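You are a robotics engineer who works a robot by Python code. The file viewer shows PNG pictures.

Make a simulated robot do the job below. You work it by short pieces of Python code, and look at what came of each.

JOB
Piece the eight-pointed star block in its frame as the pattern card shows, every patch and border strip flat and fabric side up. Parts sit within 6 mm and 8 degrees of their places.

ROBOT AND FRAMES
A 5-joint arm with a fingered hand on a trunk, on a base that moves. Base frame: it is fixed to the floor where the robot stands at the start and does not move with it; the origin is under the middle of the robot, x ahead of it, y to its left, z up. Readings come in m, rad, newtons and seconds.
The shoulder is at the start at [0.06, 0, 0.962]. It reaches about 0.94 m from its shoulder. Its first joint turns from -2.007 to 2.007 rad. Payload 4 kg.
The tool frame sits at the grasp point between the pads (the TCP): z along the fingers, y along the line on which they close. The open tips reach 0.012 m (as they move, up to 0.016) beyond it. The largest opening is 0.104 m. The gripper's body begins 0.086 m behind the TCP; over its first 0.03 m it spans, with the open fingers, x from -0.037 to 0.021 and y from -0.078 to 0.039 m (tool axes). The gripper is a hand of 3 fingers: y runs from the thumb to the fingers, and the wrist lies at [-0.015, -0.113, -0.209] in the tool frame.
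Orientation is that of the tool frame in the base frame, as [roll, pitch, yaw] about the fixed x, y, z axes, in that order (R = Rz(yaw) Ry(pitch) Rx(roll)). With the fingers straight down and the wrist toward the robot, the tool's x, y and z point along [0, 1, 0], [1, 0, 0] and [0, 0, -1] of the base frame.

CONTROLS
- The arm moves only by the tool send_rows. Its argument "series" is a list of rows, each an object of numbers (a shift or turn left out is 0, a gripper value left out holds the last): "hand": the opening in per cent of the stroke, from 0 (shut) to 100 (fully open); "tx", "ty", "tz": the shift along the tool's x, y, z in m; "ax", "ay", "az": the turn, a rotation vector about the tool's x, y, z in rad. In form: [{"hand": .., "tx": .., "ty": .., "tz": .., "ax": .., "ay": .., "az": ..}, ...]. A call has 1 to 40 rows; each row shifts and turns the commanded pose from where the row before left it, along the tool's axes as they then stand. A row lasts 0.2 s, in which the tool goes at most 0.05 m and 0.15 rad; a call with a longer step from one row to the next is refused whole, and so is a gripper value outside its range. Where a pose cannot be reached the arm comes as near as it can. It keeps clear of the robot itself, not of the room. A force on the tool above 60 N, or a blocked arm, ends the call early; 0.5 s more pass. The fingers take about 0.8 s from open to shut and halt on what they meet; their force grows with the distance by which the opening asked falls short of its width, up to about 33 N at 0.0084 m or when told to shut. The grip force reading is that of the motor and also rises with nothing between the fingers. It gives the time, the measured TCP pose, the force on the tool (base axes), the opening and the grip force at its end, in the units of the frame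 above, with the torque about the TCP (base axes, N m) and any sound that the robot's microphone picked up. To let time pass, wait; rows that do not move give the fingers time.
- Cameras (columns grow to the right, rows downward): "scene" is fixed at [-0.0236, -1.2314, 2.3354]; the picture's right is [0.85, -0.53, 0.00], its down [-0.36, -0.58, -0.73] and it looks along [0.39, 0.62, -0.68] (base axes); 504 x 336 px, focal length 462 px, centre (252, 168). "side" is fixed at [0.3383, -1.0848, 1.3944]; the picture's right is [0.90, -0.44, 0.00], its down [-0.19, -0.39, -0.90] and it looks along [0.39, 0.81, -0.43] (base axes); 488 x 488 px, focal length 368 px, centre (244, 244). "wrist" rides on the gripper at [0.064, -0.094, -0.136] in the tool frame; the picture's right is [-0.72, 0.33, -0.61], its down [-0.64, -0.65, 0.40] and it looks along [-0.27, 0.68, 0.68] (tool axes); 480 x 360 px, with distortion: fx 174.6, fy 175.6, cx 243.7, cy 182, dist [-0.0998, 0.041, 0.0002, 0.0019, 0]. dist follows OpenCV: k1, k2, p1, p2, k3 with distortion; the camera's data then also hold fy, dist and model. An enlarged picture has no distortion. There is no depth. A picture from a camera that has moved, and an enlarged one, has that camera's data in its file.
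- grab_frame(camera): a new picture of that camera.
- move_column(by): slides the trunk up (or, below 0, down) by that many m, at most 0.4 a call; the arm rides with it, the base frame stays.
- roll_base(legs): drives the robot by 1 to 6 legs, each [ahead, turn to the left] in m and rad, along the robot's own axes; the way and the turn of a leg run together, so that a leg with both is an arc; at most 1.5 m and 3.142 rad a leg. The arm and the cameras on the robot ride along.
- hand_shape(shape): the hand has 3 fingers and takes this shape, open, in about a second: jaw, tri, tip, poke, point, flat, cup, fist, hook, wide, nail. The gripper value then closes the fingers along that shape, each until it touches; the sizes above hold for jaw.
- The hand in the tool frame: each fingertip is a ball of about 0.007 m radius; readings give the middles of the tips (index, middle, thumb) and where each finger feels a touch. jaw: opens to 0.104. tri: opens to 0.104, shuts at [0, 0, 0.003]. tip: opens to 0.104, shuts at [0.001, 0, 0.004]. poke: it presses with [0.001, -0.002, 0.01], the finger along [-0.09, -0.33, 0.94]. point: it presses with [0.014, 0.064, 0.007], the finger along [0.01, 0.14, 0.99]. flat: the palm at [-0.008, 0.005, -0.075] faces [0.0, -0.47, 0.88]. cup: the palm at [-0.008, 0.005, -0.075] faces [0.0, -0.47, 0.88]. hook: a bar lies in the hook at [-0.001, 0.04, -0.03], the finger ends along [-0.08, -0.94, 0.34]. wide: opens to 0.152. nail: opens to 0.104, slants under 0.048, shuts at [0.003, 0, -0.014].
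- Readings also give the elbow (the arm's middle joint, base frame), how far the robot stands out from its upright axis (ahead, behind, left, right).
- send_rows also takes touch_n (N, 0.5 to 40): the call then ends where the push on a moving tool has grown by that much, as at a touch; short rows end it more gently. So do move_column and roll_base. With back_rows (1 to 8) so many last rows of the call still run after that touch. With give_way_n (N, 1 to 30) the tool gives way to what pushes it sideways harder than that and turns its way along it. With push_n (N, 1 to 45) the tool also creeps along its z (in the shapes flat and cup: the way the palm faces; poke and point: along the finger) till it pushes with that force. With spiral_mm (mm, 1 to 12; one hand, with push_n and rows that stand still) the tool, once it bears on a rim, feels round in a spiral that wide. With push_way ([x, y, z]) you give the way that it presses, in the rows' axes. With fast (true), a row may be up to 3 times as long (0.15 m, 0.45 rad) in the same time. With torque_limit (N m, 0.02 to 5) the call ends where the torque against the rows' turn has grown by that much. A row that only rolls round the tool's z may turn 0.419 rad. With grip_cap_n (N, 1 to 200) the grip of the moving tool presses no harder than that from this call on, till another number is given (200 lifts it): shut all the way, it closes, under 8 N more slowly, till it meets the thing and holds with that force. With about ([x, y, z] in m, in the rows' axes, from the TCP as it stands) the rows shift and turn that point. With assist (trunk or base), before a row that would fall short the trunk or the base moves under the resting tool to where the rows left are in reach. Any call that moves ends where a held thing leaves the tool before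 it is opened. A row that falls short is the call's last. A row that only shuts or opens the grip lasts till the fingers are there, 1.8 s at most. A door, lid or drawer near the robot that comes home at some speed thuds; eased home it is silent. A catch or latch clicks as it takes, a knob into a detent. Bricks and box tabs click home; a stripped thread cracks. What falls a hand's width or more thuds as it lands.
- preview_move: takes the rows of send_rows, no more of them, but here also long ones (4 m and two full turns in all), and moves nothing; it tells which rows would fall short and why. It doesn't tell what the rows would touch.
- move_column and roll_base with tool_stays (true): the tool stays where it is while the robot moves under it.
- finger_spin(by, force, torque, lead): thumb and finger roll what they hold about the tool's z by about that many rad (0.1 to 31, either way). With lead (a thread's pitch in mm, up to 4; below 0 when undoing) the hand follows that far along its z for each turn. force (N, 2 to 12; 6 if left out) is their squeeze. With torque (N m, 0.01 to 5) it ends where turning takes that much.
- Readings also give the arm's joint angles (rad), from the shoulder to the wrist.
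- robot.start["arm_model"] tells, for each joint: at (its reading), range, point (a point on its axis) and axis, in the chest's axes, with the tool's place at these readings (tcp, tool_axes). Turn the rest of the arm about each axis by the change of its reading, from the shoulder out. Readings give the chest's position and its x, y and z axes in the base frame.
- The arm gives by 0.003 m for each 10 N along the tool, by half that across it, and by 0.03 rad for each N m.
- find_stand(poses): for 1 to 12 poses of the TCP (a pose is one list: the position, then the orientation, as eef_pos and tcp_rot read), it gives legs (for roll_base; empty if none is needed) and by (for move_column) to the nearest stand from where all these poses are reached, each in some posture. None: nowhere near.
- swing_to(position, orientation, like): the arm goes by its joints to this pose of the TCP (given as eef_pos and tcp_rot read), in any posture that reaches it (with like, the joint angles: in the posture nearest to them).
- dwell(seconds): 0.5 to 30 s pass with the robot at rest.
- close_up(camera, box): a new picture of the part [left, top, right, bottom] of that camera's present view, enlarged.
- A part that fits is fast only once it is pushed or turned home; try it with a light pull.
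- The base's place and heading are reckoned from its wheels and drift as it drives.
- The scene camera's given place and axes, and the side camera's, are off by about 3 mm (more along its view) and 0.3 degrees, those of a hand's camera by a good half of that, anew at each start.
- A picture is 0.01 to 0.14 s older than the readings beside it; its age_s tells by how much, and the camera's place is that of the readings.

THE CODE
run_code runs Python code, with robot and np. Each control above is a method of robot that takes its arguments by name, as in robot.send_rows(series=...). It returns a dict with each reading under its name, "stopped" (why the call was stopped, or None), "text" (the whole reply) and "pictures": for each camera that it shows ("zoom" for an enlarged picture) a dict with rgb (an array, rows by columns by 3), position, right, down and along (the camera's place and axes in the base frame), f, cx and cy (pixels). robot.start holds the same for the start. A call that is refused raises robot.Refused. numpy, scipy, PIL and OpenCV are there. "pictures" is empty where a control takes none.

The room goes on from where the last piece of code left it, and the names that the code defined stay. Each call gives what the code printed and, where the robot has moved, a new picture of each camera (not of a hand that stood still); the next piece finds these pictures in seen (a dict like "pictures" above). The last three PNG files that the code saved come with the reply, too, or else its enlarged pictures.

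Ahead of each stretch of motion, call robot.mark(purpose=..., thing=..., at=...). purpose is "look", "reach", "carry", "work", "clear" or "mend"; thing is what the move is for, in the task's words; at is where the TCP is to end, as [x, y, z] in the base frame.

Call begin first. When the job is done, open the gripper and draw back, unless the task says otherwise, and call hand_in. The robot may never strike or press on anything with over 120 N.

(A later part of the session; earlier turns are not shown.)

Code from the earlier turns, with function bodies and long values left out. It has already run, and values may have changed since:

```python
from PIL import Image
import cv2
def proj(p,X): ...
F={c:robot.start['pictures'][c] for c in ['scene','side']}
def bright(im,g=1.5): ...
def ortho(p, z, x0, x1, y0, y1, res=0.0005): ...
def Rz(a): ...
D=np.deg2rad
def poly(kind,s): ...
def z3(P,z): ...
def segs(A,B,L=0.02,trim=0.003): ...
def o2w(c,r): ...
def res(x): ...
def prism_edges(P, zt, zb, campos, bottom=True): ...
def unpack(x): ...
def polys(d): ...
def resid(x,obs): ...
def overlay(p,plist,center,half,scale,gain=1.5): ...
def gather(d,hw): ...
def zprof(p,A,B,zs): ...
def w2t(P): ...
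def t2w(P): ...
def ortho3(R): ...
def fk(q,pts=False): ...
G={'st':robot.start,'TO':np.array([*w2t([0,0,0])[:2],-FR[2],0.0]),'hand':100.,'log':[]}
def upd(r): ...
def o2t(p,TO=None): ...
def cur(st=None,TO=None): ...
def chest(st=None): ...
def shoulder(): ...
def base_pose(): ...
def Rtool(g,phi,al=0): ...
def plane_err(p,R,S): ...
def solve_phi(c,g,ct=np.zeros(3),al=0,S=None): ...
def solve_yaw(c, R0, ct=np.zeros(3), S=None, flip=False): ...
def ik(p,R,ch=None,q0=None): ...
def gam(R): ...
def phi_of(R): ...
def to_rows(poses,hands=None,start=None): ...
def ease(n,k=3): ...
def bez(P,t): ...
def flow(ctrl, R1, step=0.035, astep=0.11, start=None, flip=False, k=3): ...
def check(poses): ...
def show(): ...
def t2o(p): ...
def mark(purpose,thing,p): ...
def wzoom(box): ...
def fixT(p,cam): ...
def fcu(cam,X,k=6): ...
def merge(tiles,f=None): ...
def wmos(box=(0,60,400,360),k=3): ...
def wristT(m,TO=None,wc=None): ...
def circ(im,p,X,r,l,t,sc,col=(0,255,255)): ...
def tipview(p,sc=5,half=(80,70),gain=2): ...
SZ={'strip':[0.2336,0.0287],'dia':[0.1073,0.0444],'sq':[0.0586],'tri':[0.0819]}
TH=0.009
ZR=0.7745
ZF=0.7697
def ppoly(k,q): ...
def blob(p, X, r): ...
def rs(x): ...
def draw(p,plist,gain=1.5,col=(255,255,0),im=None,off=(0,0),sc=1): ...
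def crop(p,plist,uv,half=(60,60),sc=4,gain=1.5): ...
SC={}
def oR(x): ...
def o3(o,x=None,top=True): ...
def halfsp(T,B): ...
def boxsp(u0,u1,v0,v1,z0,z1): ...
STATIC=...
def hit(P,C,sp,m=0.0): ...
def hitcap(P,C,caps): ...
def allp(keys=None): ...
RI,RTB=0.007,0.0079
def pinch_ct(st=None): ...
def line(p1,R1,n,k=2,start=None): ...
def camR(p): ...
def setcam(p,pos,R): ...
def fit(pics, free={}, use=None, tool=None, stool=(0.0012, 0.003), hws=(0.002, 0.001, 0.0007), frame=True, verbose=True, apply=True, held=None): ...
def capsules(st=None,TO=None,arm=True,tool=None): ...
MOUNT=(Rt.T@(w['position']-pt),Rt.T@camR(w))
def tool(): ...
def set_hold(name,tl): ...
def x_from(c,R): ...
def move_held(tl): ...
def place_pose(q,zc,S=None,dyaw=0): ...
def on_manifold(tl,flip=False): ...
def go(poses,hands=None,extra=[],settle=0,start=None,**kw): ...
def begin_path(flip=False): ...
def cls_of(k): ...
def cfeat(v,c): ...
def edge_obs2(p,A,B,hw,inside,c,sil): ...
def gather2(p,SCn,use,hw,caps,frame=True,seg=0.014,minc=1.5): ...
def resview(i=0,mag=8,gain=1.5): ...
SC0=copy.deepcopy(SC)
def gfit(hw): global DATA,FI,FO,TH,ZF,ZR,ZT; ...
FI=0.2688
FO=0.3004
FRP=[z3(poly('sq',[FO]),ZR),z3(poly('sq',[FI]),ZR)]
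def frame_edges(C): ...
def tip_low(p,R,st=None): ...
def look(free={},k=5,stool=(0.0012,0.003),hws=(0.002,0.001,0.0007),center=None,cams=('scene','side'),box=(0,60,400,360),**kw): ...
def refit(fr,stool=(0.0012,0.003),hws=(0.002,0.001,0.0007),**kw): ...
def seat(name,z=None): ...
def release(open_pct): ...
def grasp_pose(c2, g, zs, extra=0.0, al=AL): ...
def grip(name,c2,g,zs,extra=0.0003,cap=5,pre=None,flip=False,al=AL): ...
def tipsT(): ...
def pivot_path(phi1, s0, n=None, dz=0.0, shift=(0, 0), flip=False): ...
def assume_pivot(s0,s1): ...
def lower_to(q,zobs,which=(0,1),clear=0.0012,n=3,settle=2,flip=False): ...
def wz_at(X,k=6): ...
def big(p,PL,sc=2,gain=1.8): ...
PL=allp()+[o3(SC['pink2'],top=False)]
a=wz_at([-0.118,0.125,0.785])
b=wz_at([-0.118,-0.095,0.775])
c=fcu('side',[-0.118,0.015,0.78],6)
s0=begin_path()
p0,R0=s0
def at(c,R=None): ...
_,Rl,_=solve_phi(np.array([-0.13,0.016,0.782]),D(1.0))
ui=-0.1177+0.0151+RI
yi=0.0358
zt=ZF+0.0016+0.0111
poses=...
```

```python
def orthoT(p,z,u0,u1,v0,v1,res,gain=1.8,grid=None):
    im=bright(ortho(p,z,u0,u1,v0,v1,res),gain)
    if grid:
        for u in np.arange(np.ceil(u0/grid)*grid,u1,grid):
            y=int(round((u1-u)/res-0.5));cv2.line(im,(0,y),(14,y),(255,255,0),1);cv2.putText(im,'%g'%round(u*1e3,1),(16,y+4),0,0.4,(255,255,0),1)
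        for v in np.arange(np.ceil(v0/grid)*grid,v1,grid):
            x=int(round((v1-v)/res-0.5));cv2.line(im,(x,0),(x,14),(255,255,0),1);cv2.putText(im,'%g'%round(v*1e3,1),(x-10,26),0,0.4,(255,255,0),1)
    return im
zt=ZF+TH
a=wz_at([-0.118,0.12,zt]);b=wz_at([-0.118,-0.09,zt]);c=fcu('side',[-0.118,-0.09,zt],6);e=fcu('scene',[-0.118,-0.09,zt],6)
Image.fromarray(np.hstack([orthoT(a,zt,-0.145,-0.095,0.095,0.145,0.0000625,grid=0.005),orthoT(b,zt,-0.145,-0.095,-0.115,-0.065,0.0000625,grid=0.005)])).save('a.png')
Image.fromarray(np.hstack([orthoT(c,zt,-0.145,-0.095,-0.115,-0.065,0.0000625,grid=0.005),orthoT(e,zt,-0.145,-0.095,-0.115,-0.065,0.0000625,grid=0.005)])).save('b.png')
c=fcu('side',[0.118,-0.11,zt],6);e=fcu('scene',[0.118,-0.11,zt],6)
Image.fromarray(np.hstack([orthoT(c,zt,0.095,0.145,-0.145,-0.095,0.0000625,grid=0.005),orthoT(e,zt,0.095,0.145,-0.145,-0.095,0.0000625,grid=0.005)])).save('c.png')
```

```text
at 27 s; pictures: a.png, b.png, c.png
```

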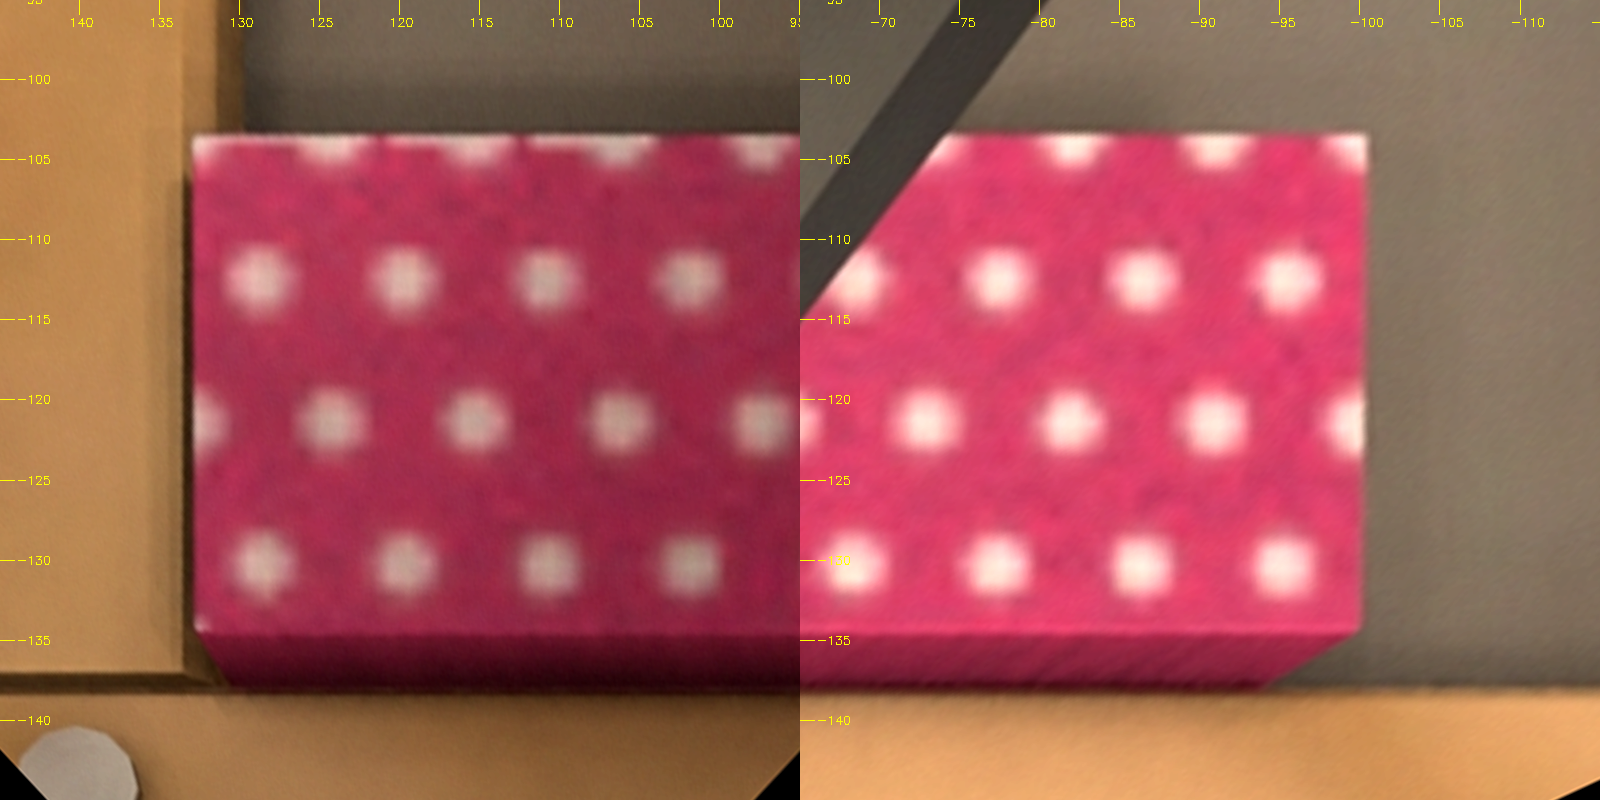

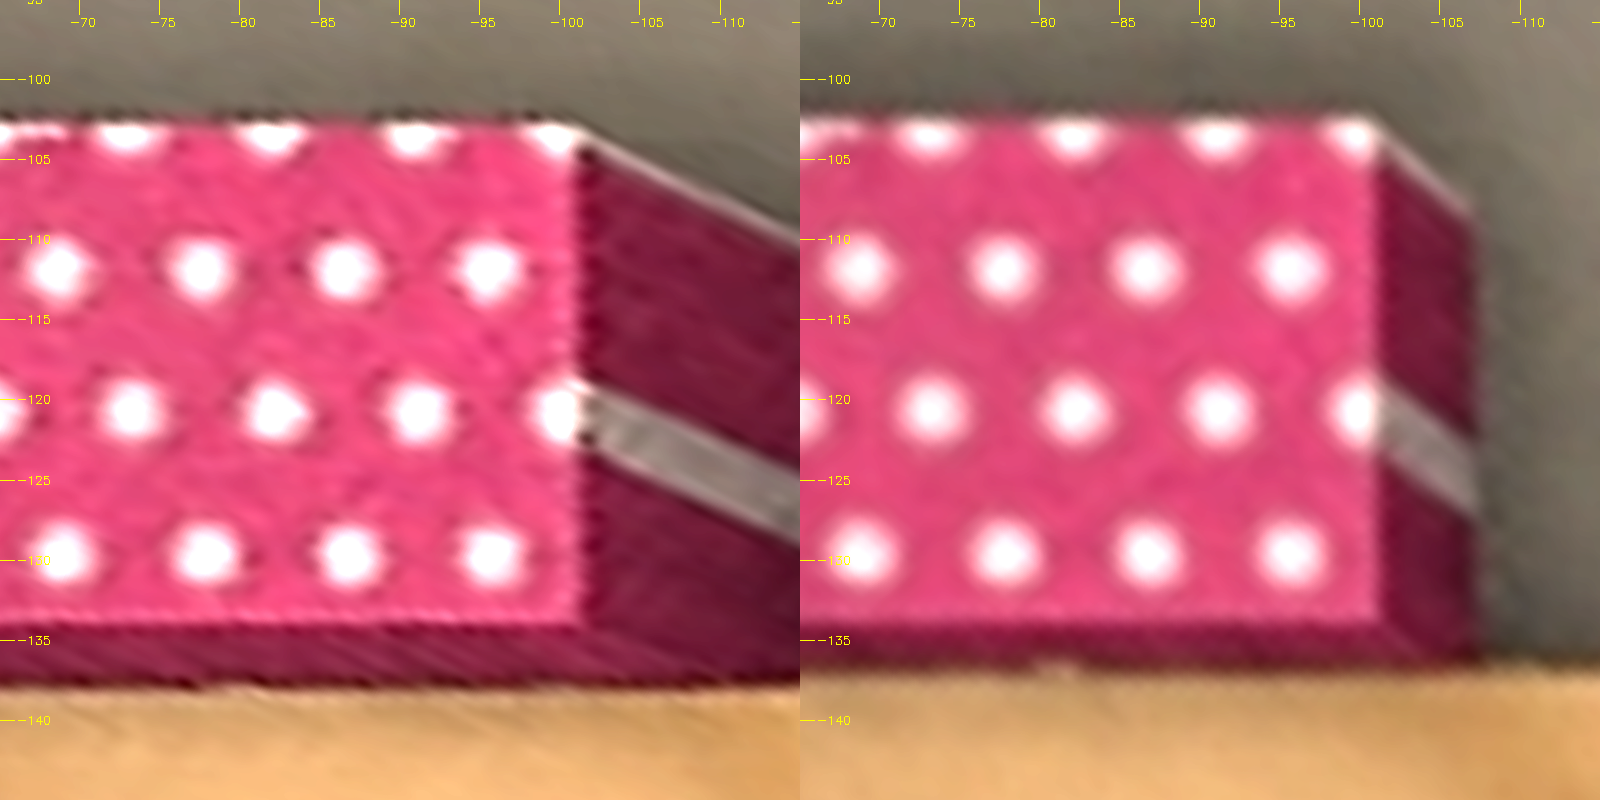

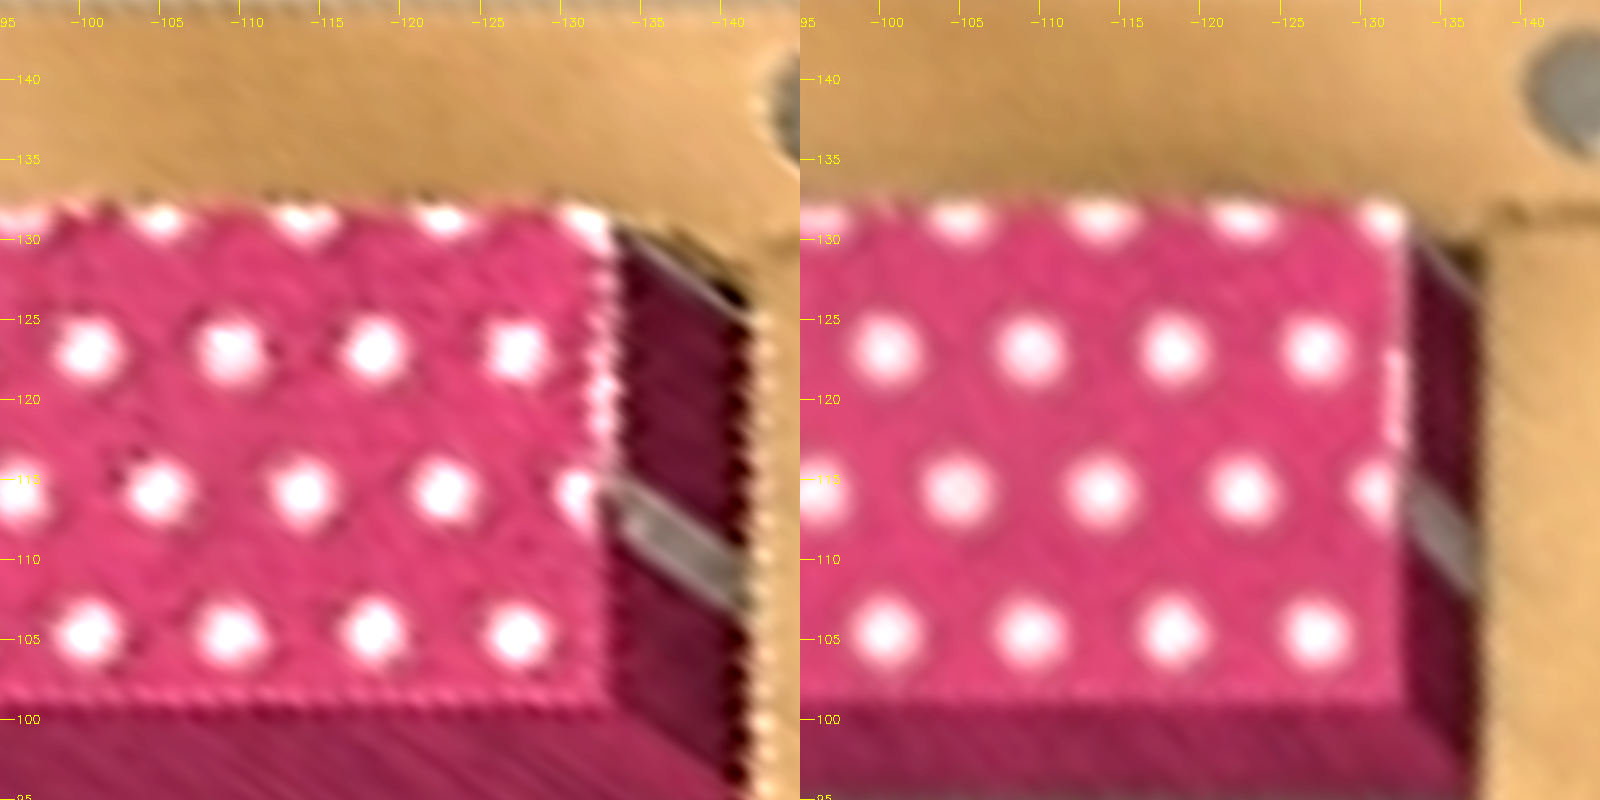

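```python
SIDE=0.202/(2+np.sqrt(2));dS=0.00035
def nominal():
    global FI,FO,FRP
    SZ.update({'strip':[0.234-2*dS,0.032-2*dS],'dia':[2*SIDE*np.cos(np.pi/8)-2*dS/np.sin(np.pi/8),2*SIDE*np.sin(np.pi/8)-2*dS/np.cos(np.pi/8)],'sq':[SIDE-2*dS],'tri':[SIDE*np.sqrt(2)-2*dS*(1+np.sqrt(2))]})
    FI=0.268;FO=0.300;FRP=[z3(poly('sq',[FO]),ZR),z3(poly('sq',[FI]),ZR)]
keep=SC['pink1']['x'].copy()
for BEV in(0.001,0.0018):
    nominal();SC['pink1']['x']=np.array([0.1195,-0.0137,0.7855,0,D(-0.77),D(91.4)])
    for hw in(0.001,0.0007): gfit(hw)
SC['pink1']['x']=keep
for k in SC0: print(k,np.round(SC0[k]['x']*[1e3,1e3,1e3,57.3,57.3,57.3],2))
```

```text
med 0.33 {'strip': array([233.44,  30.11]), 'dia': array([106.97,  44.22]), 'sq': array([58.27]), 'tri': array([81.71])} [  9.53 268.89 300.5  774.48 769.46 761.33] sd [0.25 0.11 0.41 0.16 0.15 0.37 0.05 0.21 0.21 0.1  0.16 0.1 ]
med 0.33 {'strip': array([233.48,  30.02]), 'dia': array([106.99,  44.21]), 'sq': array([58.24]), 'tri': array([81.77])} [  9.54 268.95 300.46 774.51 769.44 761.32] sd [0.25 0.1  0.41 0.16 0.15 0.36 0.05 0.2  0.2  0.1  0.16 0.1 ]
med 0.33 {'strip': array([233.38,  30.09]), 'dia': array([107.02,  44.22]), 'sq': array([58.26]), 'tri': array([81.84])} [  9.55 268.52 300.83 774.73 769.61 761.29] sd [0.25 0.11 0.41 0.16 0.15 0.37 0.05 0.21 0.21 0.1  0.16 0.1 ]
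med 0.32 {'strip': array([233.45,  30.  ]), 'dia': array([106.98,  44.22]), 'sq': array([58.24]), 'tri': array([81.85])} [  9.55 268.56 300.82 774.76 769.61 761.3 ] sd [0.25 0.1  0.41 0.16 0.15 0.37 0.05 0.2  0.2  0.1  0.15 0.1 ]
teal1 [324.07 -95.89 775.62   0.     0.    84.34]
teal2 [322.86 -95.08 766.07   0.     0.    82.25]
pink1 [195.15 -16.99 775.62   0.     0.    91.56]
pink2 [194.25 -16.3  766.07   0.     0.    89.55]
green1 [ 143.53 -219.02  775.62    0.      0.     -8.87]
green2 [ 143.52 -217.83  766.07    0.      0.    -10.99]
purA1 [ 212.35 -320.2   775.62    0.      0.      1.28]
purA2 [ 212.15 -319.29  766.07    0.      0.     -1.2 ]
sqA1 [ 184.92 -396.97  775.62    0.      0.      0.4 ]
sqA2 [ 186.17 -397.1   766.07    0.      0.     -1.69]
triA1 [  -7.38 -279.67  775.62    0.      0.    -31.36]
triA2 [  -7.16 -279.55  766.07    0.      0.    -33.47]
navy1 [-120.59 -237.05  775.62    0.      0.     85.58]
navy2 [-120.13 -236.66  766.07    0.      0.     83.46]
purB1 [ 154.28 -910.31  775.62    0.      0.      1.12]
purB2 [ 152.55 -910.83  766.07    0.      0.     -0.99]
sqB1 [240.92 469.84 775.62   0.     0.     2.49]
sqB2 [242.36 472.62 766.07   0.     0.     3.99]
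triB1 [243.62 372.59 775.62   0.     0.     6.87]
triB2 [244.08 374.12 766.07   0.     0.     5.55]
at 27 s; pictures: none, as the robot has not moved
```

```python
BEV=0.0014;TH=0.0094;ZT=0.7615;ZR=0.7746;ZF=0.7693;nominal()
SZ['dia']=[0.1071,0.0443];SZ['sq']=[0.0583];SZ['tri']=[0.0818]
for k in SC0:
    if not k.startswith('pink'): SC[k]['x']=SC0[k]['x'].copy();SC[k]['x'][2]=ZT+TH*(1.5 if k[-1]=='1' else 0.5)
SC['pink1']['x']=np.array([0.1167,-0.016,ZF+TH/2,0,0,D(90)]);SC['pink2']['x']=np.array([-0.1183,0.0158,ZF+TH/2,0,0,D(90)])
DOTS=np.array([[-0.1116+0.008968*(k+(0.5 if r==1 else 0)),y,TH/2] for r,y in enumerate((-0.00635,0.00255,0.01145)) for k in range(0,25,2)])
SCREWS=np.array([[a*0.142,b*0.142,ZR+0.0003] for a in(1,-1) for b in(1,-1)])
def spot(p,X,Rm,kind):
    r=0.0038 if kind=='dot' else 0.0062;g=np.linspace(-r,r,25);gx,gy=np.meshgrid(g,g);c=X.copy()
    for it in range(3):
        P=c+gx.ravel()[:,None]*Rm[:,0]+gy.ravel()[:,None]*Rm[:,1];uv=proj(p,P)-0.5;H,W=p['rgb'].shape[:2]
        if uv.min()<4 or uv[:,0].max()>W-5 or uv[:,1].max()>H-5: return None
        v=cv2.remap(p['rgb'],uv[:,0].reshape(25,25).astype(np.float32),uv[:,1].reshape(25,25).astype(np.float32),cv2.INTER_LINEAR).astype(float)
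        rr=np.hypot(gx,gy);f=v[...,1] if kind=='dot' else -(v[...,0]-v[...,2])/(v.sum(2)+5)
        lo=np.median(f[(rr>0.85*r)&(rr<1.1*r)]);hi=np.percentile(f[rr<0.6*r],85 if kind=='dot' else 60)
        if hi-lo<(12 if kind=='dot' else 0.08): return None
        w=np.clip(((f-lo)/(hi-lo)-0.3)/0.4,0,1)*(rr<r);d=np.array([(w*gx).sum(),(w*gy).sum()])/w.sum();c=c+Rm[:,:2]@d
    if np.linalg.norm(d)>0.0002 or np.linalg.norm(c-X)>0.004: return None
    return proj(p,c)[0]
_g2=gather2
def gather2(p,SCn,use,hw,caps,frame=True,seg=0.014,minc=1.5):
    obs=_g2(p,SCn,[k for k in use if not k.startswith('pink')],hw,caps,frame,seg,minc);C=p['position'];cand=[]
    for k in use:
        if k.startswith('pink'): Ro=oR(SCn[k]['x']);cand+=[(k,l,Ro@l+SCn[k]['x'][:3],Ro,'dot') for l in DOTS]
    if frame: cand+=[(None,l,l,np.eye(3),'screw') for l in SCREWS]
    if cand:
        P=np.array([c[2] for c in cand]);own=np.array([str(c[0]) for c in cand]);bad=hitcap(P,C,[(a,b,r+0.003) for a,b,r in caps])|((P-C)@p['along']<0.03)
        for k,o in SCn.items(): bad|=hit(P+[0,0,0.004],C,halfsp(o3(o),o3(o,top=False)),0.003)&(own!=k)
        for sp in STATIC[4:]: bad|=hit(P,C,sp)
        for c,bd in zip(cand,bad):
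            v=C-c[2];dist=np.linalg.norm(v)
            if bd or 0.004*p['f']/dist*v[2]/dist<2.0: continue
            u=spot(p,c[2],c[3],c[4])
            if u is not None: obs+=[(c[0],c[1],u,np.array(n),0.8 if c[4]=='dot' else 1.3) for n in([1.,0],[0,1.])]
    return obs
G['pics']=[G['pics'][0]]+[fcu(c,X,6) for X in([-0.118,-0.03,zt],[0.118,-0.015,zt]) for c in F]
xs,tl=fit(G['pics'],free={'pink1':[0.002,0.002,0.001,0,0,0.01],'pink2':[0.002,0.002,0.001,0,0,0.01]});G['tool']=tl
Image.fromarray(resview(0)).save('a.png')
Image.fromarray(np.vstack([np.hstack([resview(i)[-410:][:336,:488] for i in ii]) for ii in((1,2),(3,4))])).resize((1464,1008)).save('b.png')
```

```text
obs [143, 52, 68, 82, 78] med res 0.14
   pink1 [117.02 -15.84 773.89   0.     0.    89.88] moved [ 0.32  0.16 -0.11  0.    0.   -0.13] sd [0.09 0.11 0.09 0.   0.   0.04] n [38, 10, 4, 78, 78]
   pink2 [-118.18   15.92  773.86    0.      0.     90.03] moved [ 0.12  0.12 -0.14  0.    0.    0.03] sd [0.09 0.14 0.12 0.   0.   0.04] n [50, 42, 64, 4, 0]
   tool [-132.82   15.49  780.89] moved [ 2.29 -0.37 -1.61  0.15  0.02  0.16] sd [0.14 0.15 0.19 0.05 0.03 0.03]
at 27 s; pictures: a.png, b.png
```

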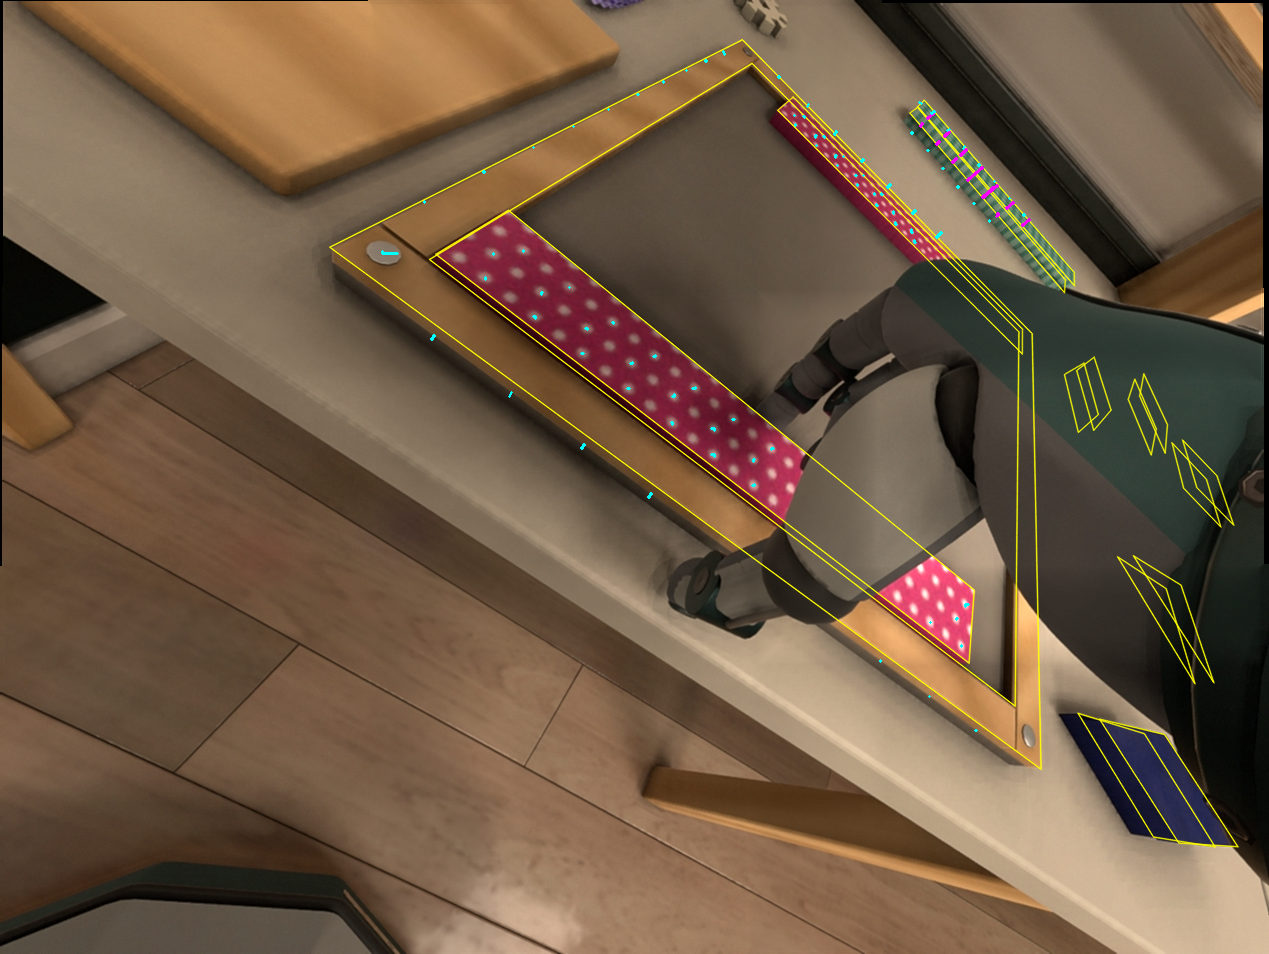

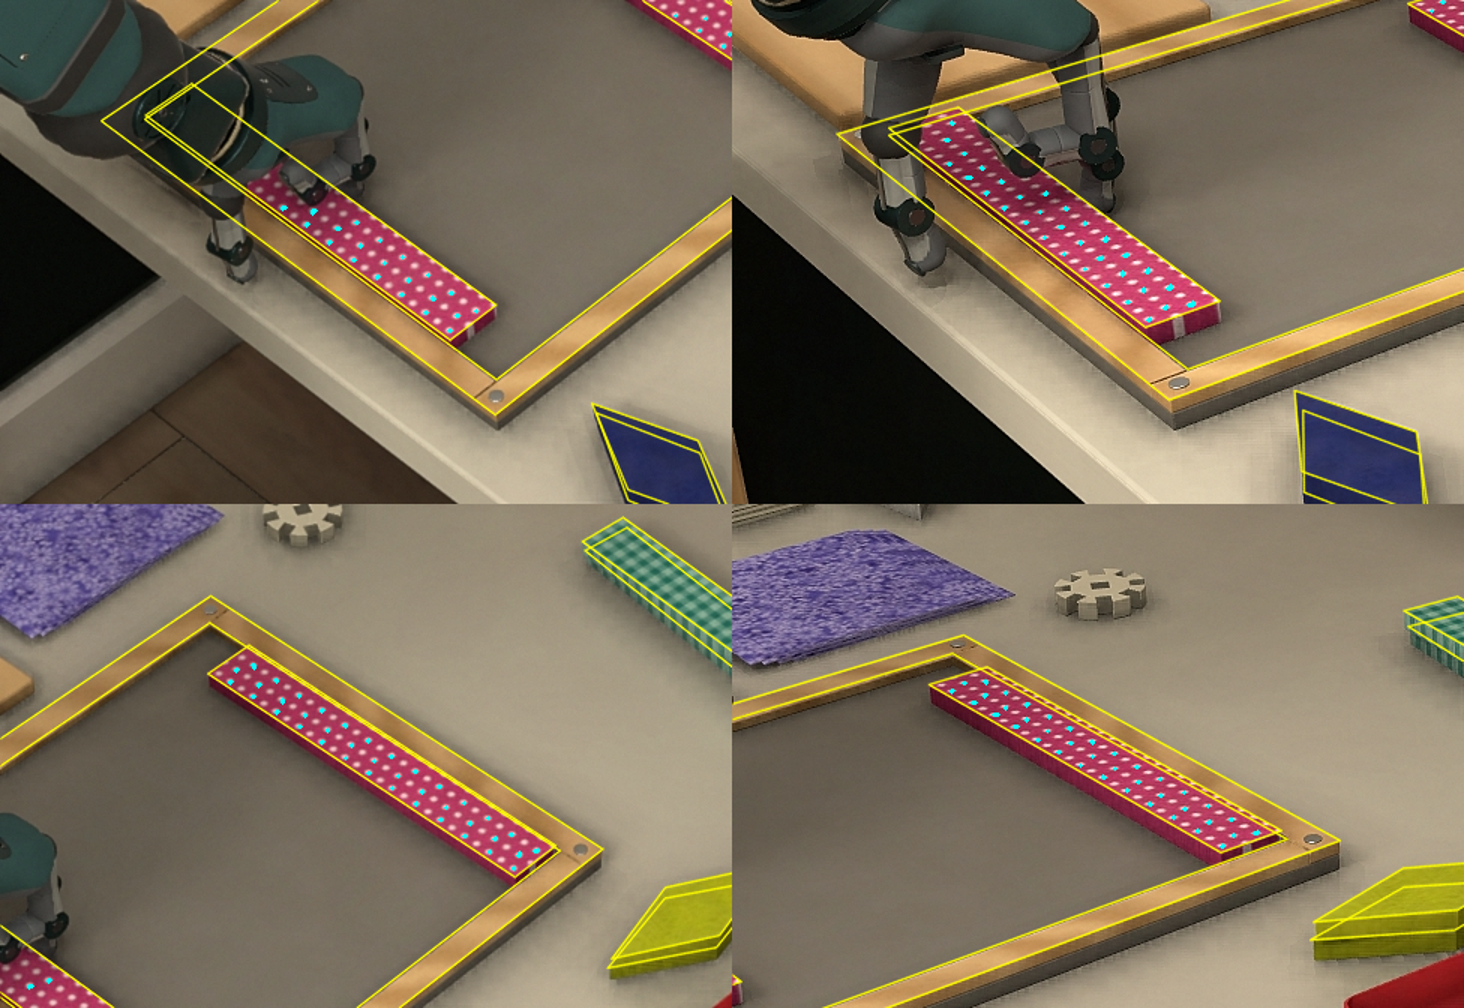

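```python
SCREWS=np.array([[a*0.1418,b*0.1418,ZR+0.0006] for a in(1,-1) for b in(1,-1)])
for k in('pink1','pink2'): SC[k]['x'][2]=ZF+TH/2
G['TO']+=[0.0004,0,0,-0.0009]
s0=begin_path();p0,R0=s0
_,Rl,_=solve_phi(np.array([0.13,-0.016,0.782]),D(1.0))
ut=0.1170-0.01565-0.0070;yt=0.037;zt_=ZF+0.0018+0.0111
pA=np.array([ut-0.005+yt,-0.016,zt_])
first=[solve_yaw(p0+[0.002,0,0.002],R0)]
poses=first+flow([p0+[0.002,0,0.05],pA+[0,0,0.05],pA],Rl,step=0.03,start=first[0])
poses+=[solve_yaw(pA+[du,0,0],Rl) for du in(0.002,0.0045,0.0063)]
check(poses);print([(round(q[0][0],3),round(q[0][2],3)) for q in poses])
mark('work','far pink border strip',poses[-1][0])
go(poses,settle=1)
tl=look({'pink1':[0.002,0.001,0,0,0,0.01]},center=SC['pink1']['x'][:3],k=6);print(tipsT()*1e3)
```

```text
n 16 bad [] q_end [-0.2981  0.8173  1.3727  0.3056  0.0027] wrist dist 0.323 0.584
[(np.float64(-0.131), np.float64(0.783)), (np.float64(-0.128), np.float64(0.792)), (np.float64(-0.113), np.float64(0.803)), (np.float64(-0.086), np.float64(0.811)), (np.float64(-0.058), np.float64(0.816)), (np.float64(-0.03), np.float64(0.818)), (np.float64(-0.002), np.float64(0.819)), (np.float64(0.026), np.float64(0.819)), (np.float64(0.054), np.float64(0.816)), (np.float64(0.082), np.float64(0.811)), (np.float64(0.109), np.float64(0.802)), (np.float64(0.123), np.float64(0.791)), (np.float64(0.126), np.float64(0.782)), (np.float64(0.128), np.float64(0.782)), (np.float64(0.131), np.float64(0.782)), (np.float64(0.133), np.float64(0.782))]
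t 30.6 stop None p [ 0.1302 -0.0129  0.7825] gam 1.19 phi 0.11 al 0.09 F [-0.4, 0.0, -0.3] gap 0.0576 grip 0.0
   tips [[0.0003, 0.0349, 0.0047], [-0.0079, -0.0036, -0.0476], [-0.0002, -0.037, 0.0029]] chest z 0.962 {}
   err mm [-2.45  3.13  0.3 ] deg [0.02 0.09 0.19]
obs [97, 50, 56] med res 0.20
   pink1 [116.9  -15.88 774.     0.     0.    89.92] moved [-0.12 -0.04  0.    0.    0.    0.05] sd [0.07 0.08 0.   0.   0.   0.04] n [54, 50, 56]
   tool [130.43 -14.19 782.68] moved [ 0.23 -1.32  0.18  0.11  0.05  0.07] sd [0.09 0.1  0.09 0.04 0.04 0.04]
[[165.302  -13.1076 777.9001]
 [127.12   -22.3451 830.2602]
 [ 93.4348 -15.1845 779.8704]]
at 31 s; pictures: scene, wrist, side, a.png, b.png
```

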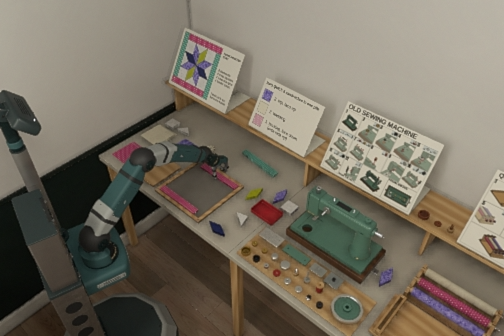

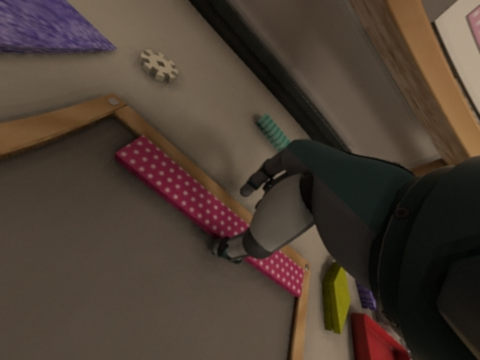

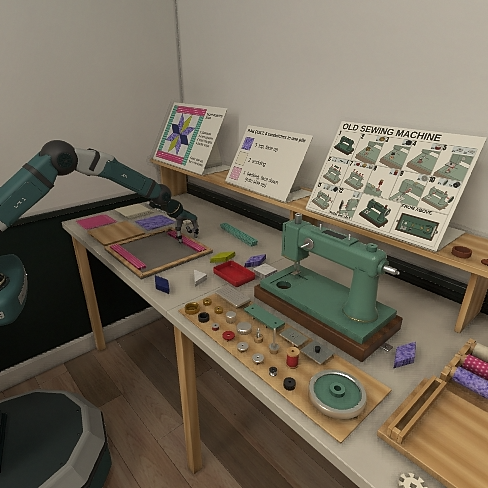

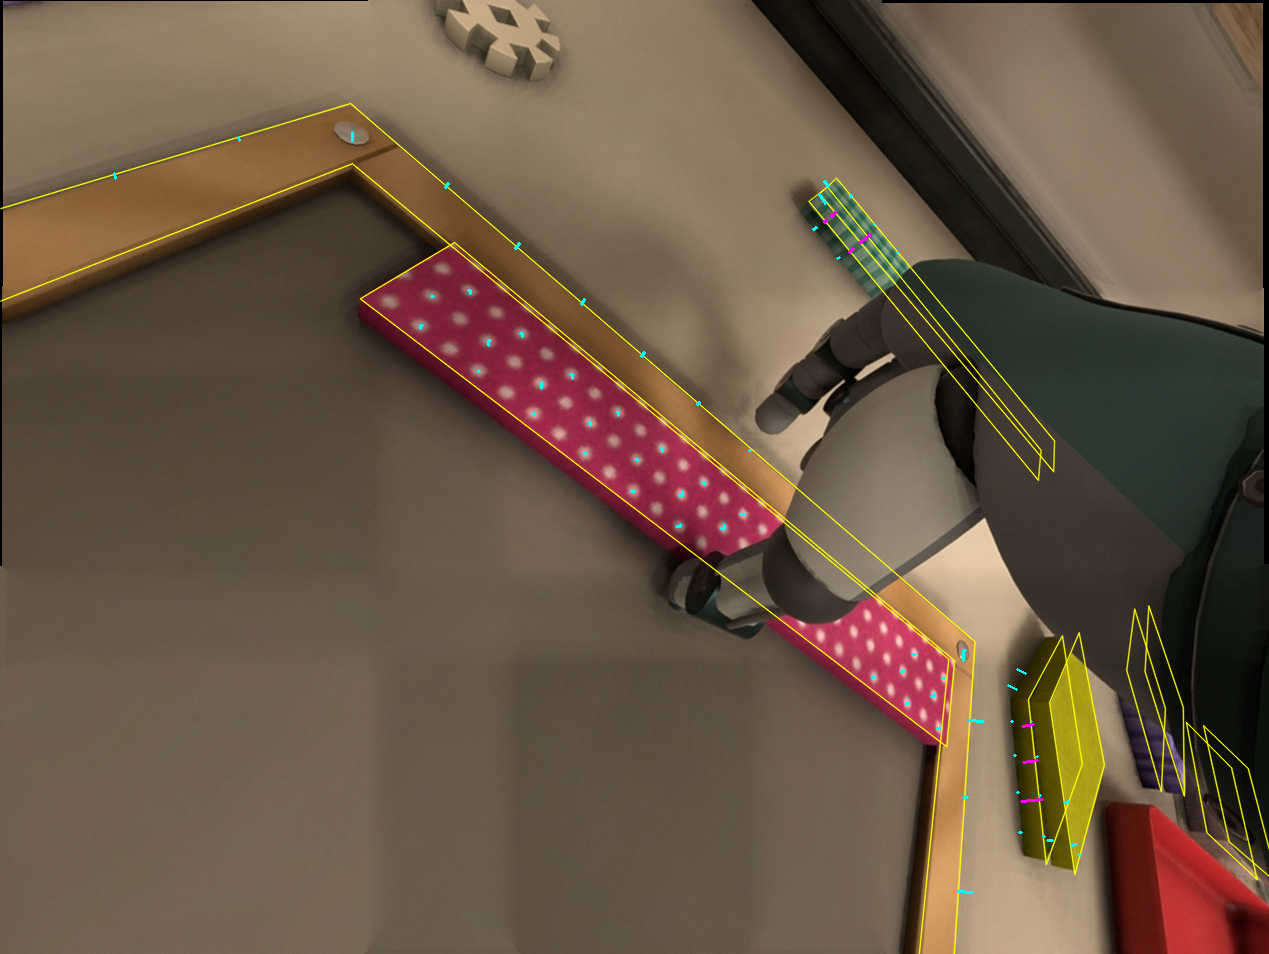

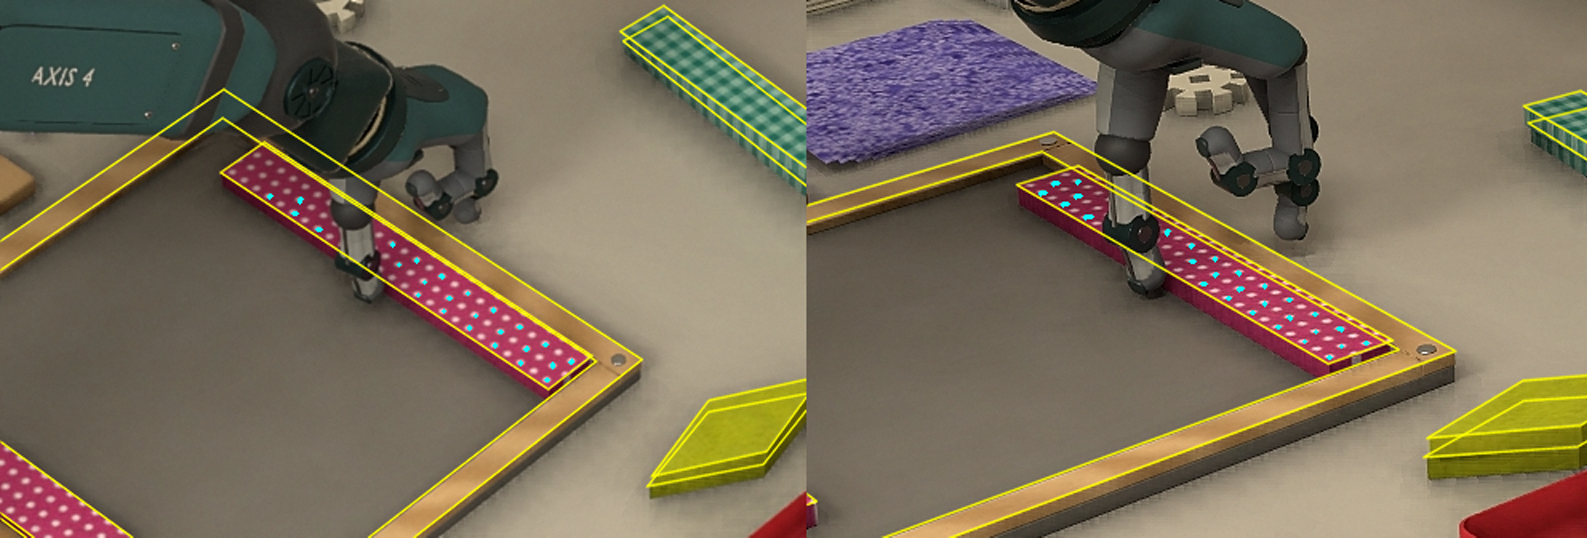

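```python
s0=begin_path();p0,R0=s0
poses=[solve_yaw(p0+d_,R0) for d_ in([0.0018,0,-0.001],[0.0035,0,-0.001],[0.0035,0,-0.001],[0.0035,0,-0.001],[0.001,0,0.002],[0.0,0,0.015],[-0.005,0,0.03])]
mark('work','far pink border strip',poses[1][0])
go(poses)
tl=look({'pink1':[0.002,0.001,0,0,0,0.01]},center=SC['pink1']['x'][:3],k=6)
```

```text
t 32.4 stop None p [ 0.1253 -0.0143  0.8124] gam 1.19 phi 0.11 al -0.03 F [-0.3, -0.6, 0.5] gap 0.0568 grip 0.0
   tips [[0.0003, 0.0349, 0.0047], [-0.0079, -0.0036, -0.0476], [-0.0003, -0.0357, 0.0028]] chest z 0.962 {}
   err mm [-0.1  -0.1  -0.28] deg [-0.1  -0.17  0.21]
obs [112, 60, 62] med res 0.21
   pink1 [118.09 -15.69 774.     0.     0.    90.04] moved [1.19 0.19 0.   0.   0.   0.12] sd [0.06 0.07 0.   0.   0.   0.04] n [52, 60, 62]
   tool [125.14 -14.04 812.78] moved [-0.18  0.24  0.38  0.15  0.06  0.11] sd [0.09 0.11 0.1  0.04 0.05 0.04]
at 32 s; pictures: scene, wrist, side, a.png, b.png
```

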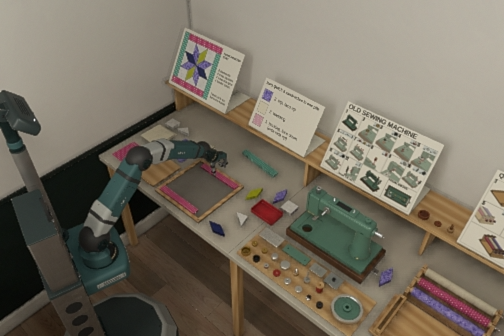

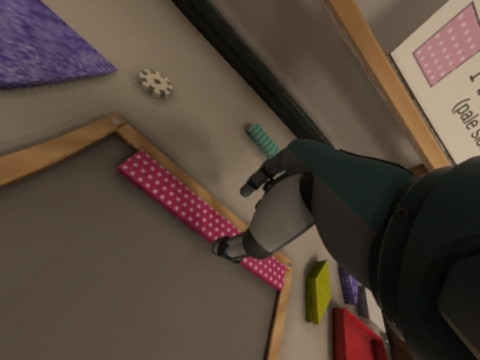

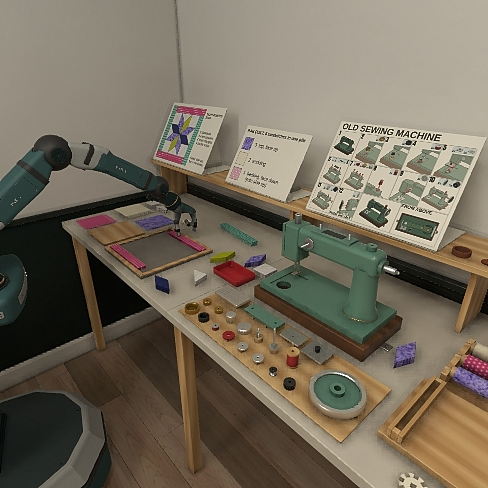

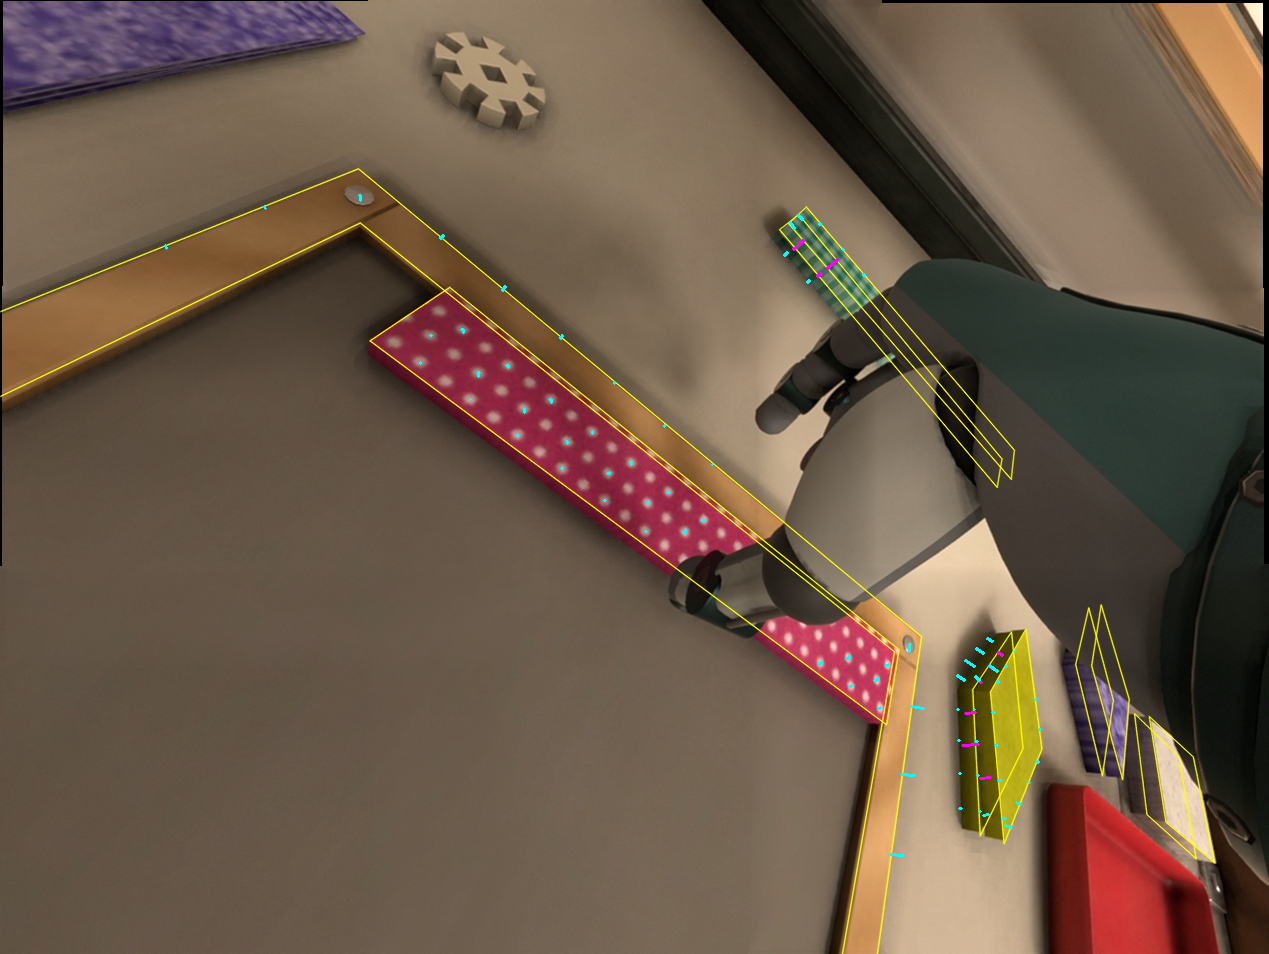

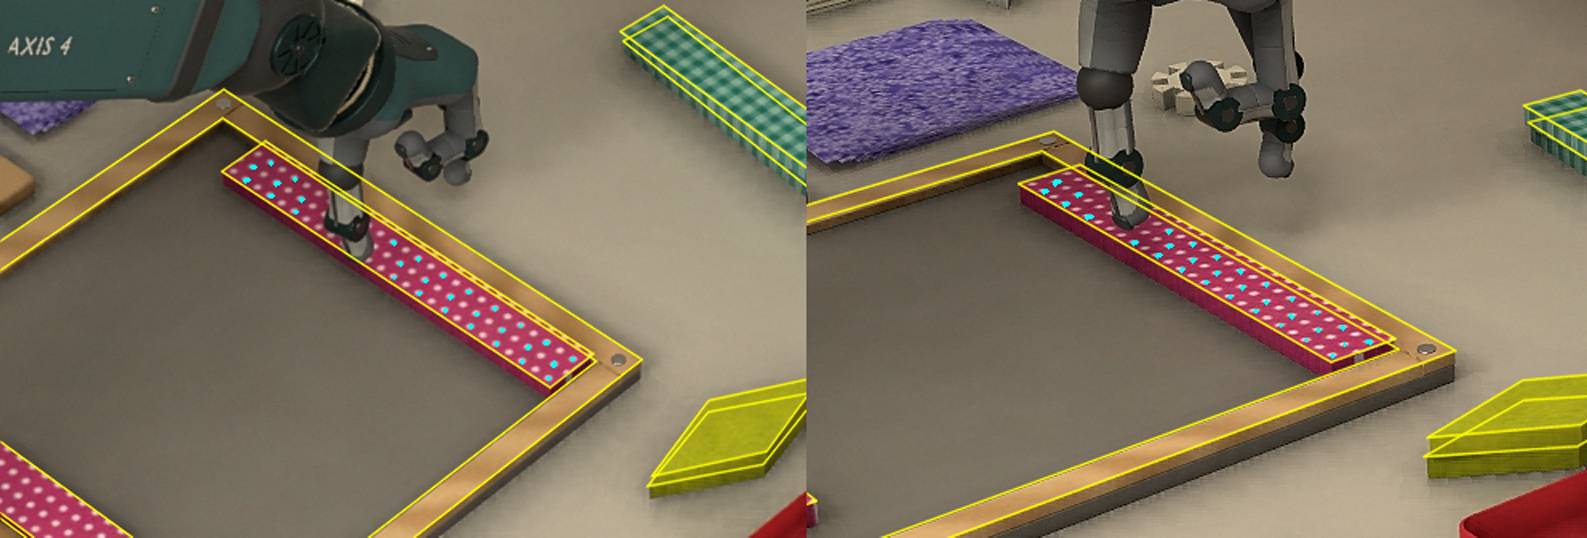

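```python
def drive_sim(b,legs,n=25):
    out=[np.array(b,float)]
    for s_,th in legs:
        x,y,h=out[-1];t=np.linspace(0,1,n+1)[1:];ch=s_*t*np.sinc(th*t/2/np.pi)
        out+=list(np.column_stack([x+ch*np.cos(h+th*t/2),y+ch*np.sin(h+th*t/2),h+th*t]))
    return np.array(out)
def boxd(P,u0,u1,v0,v1): return np.hypot(np.maximum(np.maximum(u0-P[...,0],P[...,0]-u1),0),np.maximum(np.maximum(v0-P[...,1],P[...,1]-v1),0))
def base_clear(B):
    d_=np.minimum.reduce([boxd(B,-0.153,-0.105,-0.38,-0.335),boxd(B,-0.15,-0.105,0.485,0.535),0.555-B[:,1]])-0.33
    col=np.array([[-0.29,0.12],[-0.29,-0.12],[-0.04,0.12],[-0.04,-0.12]])
    cu_=B[:,0,None]+col[:,0]*np.cos(B[:,2,None])-col[:,1]*np.sin(B[:,2,None]);cv_=B[:,1,None]+col[:,0]*np.sin(B[:,2,None])+col[:,1]*np.cos(B[:,2,None])
    return np.minimum.reduce([d_,-0.18-cu_.max(1),0.555-cv_.max(1)])
b=base_pose();print(b,np.rad2deg(b[2]))
legs=[[0.30,D(91)]];B=drive_sim(b,legs);print(B[-1],np.rad2deg(B[-1,2]),base_clear(B).min())
x=SC['teal1']['x'];mark('reach','teal border strip',[x[0],x[1],0.785])
upd(robot.move_column(by=0.2));G['tool']=None;show()
upd(robot.roll_base(legs=[[float(a),float(t)] for a,t in legs],tool_stays=True));show();print(G['st']['text'])
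print(base_pose(),np.rad2deg(base_pose()[2]))
```

```text
[-0.6218 -0.0281 -0.2785] -15.957500783107637
[-0.3874  0.1047  1.3097] 75.04249921689237 0.10174258495239336
t 35.4 stop None p [ 0.1262 -0.013   1.0108] gam 1.19 phi 0.11 al 0.09 F [-0.6, -0.5, -0.3] gap 0.0568 grip 0.2
   tips [[0.0003, 0.0349, 0.0047], [-0.0079, -0.0036, -0.0476], [-0.0003, -0.0357, 0.0028]] chest z 1.1627 {}
t 38.8 stop None p [ 0.1241 -0.0101  1.0119] gam 1.53 phi -0.63 al 0.03 F [-0.4, 0.0, -0.3] gap 0.0568 grip 0.0
   tips [[0.0003, 0.0349, 0.0047], [-0.0079, -0.0036, -0.0476], [-0.0003, -0.0357, 0.0028]] chest z 1.1615 {}
t: 38.8
eef_pos: [0.7125, 0.2222, 1.012]
tcp_rot: [-3.141, 0.011, 1.876]
force: [-0.4, 0.0, -0.3]
wrist_torque: [-0.01, -0.01, 0.03]
finger_gap: 0.0568
gripper_force: 0.0
shape: tip
fingertips: [[0.0003, 0.0349, 0.0047], [-0.0079, -0.0036, -0.0476], [-0.0003, -0.0357, 0.0028]]
joint angles: [0.007, 0.6, 0.0, 1.663, 0.0, 0.234, -0.016]
elbow: [0.3244, 0.0906, 1.4197]
trunk travel left (down, up): [-0.675, 0.315]
robot x, y, heading: [0.0514, 0.0045, 0.298]
stands out: [0.748, 0.286, 0.326, 0.326]
chest position: [0.0539, 0.008, 1.1615]
chest axes: [[0.9556, 0.2947, -0.0001], [-0.2947, 0.9556, 0.0], [0.0001, 0.0, 1.0]]
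cut short: leg 1
[-0.568  -0.035   0.0206] 1.1818763156528749
at 39 s; pictures: scene, wrist, side
```

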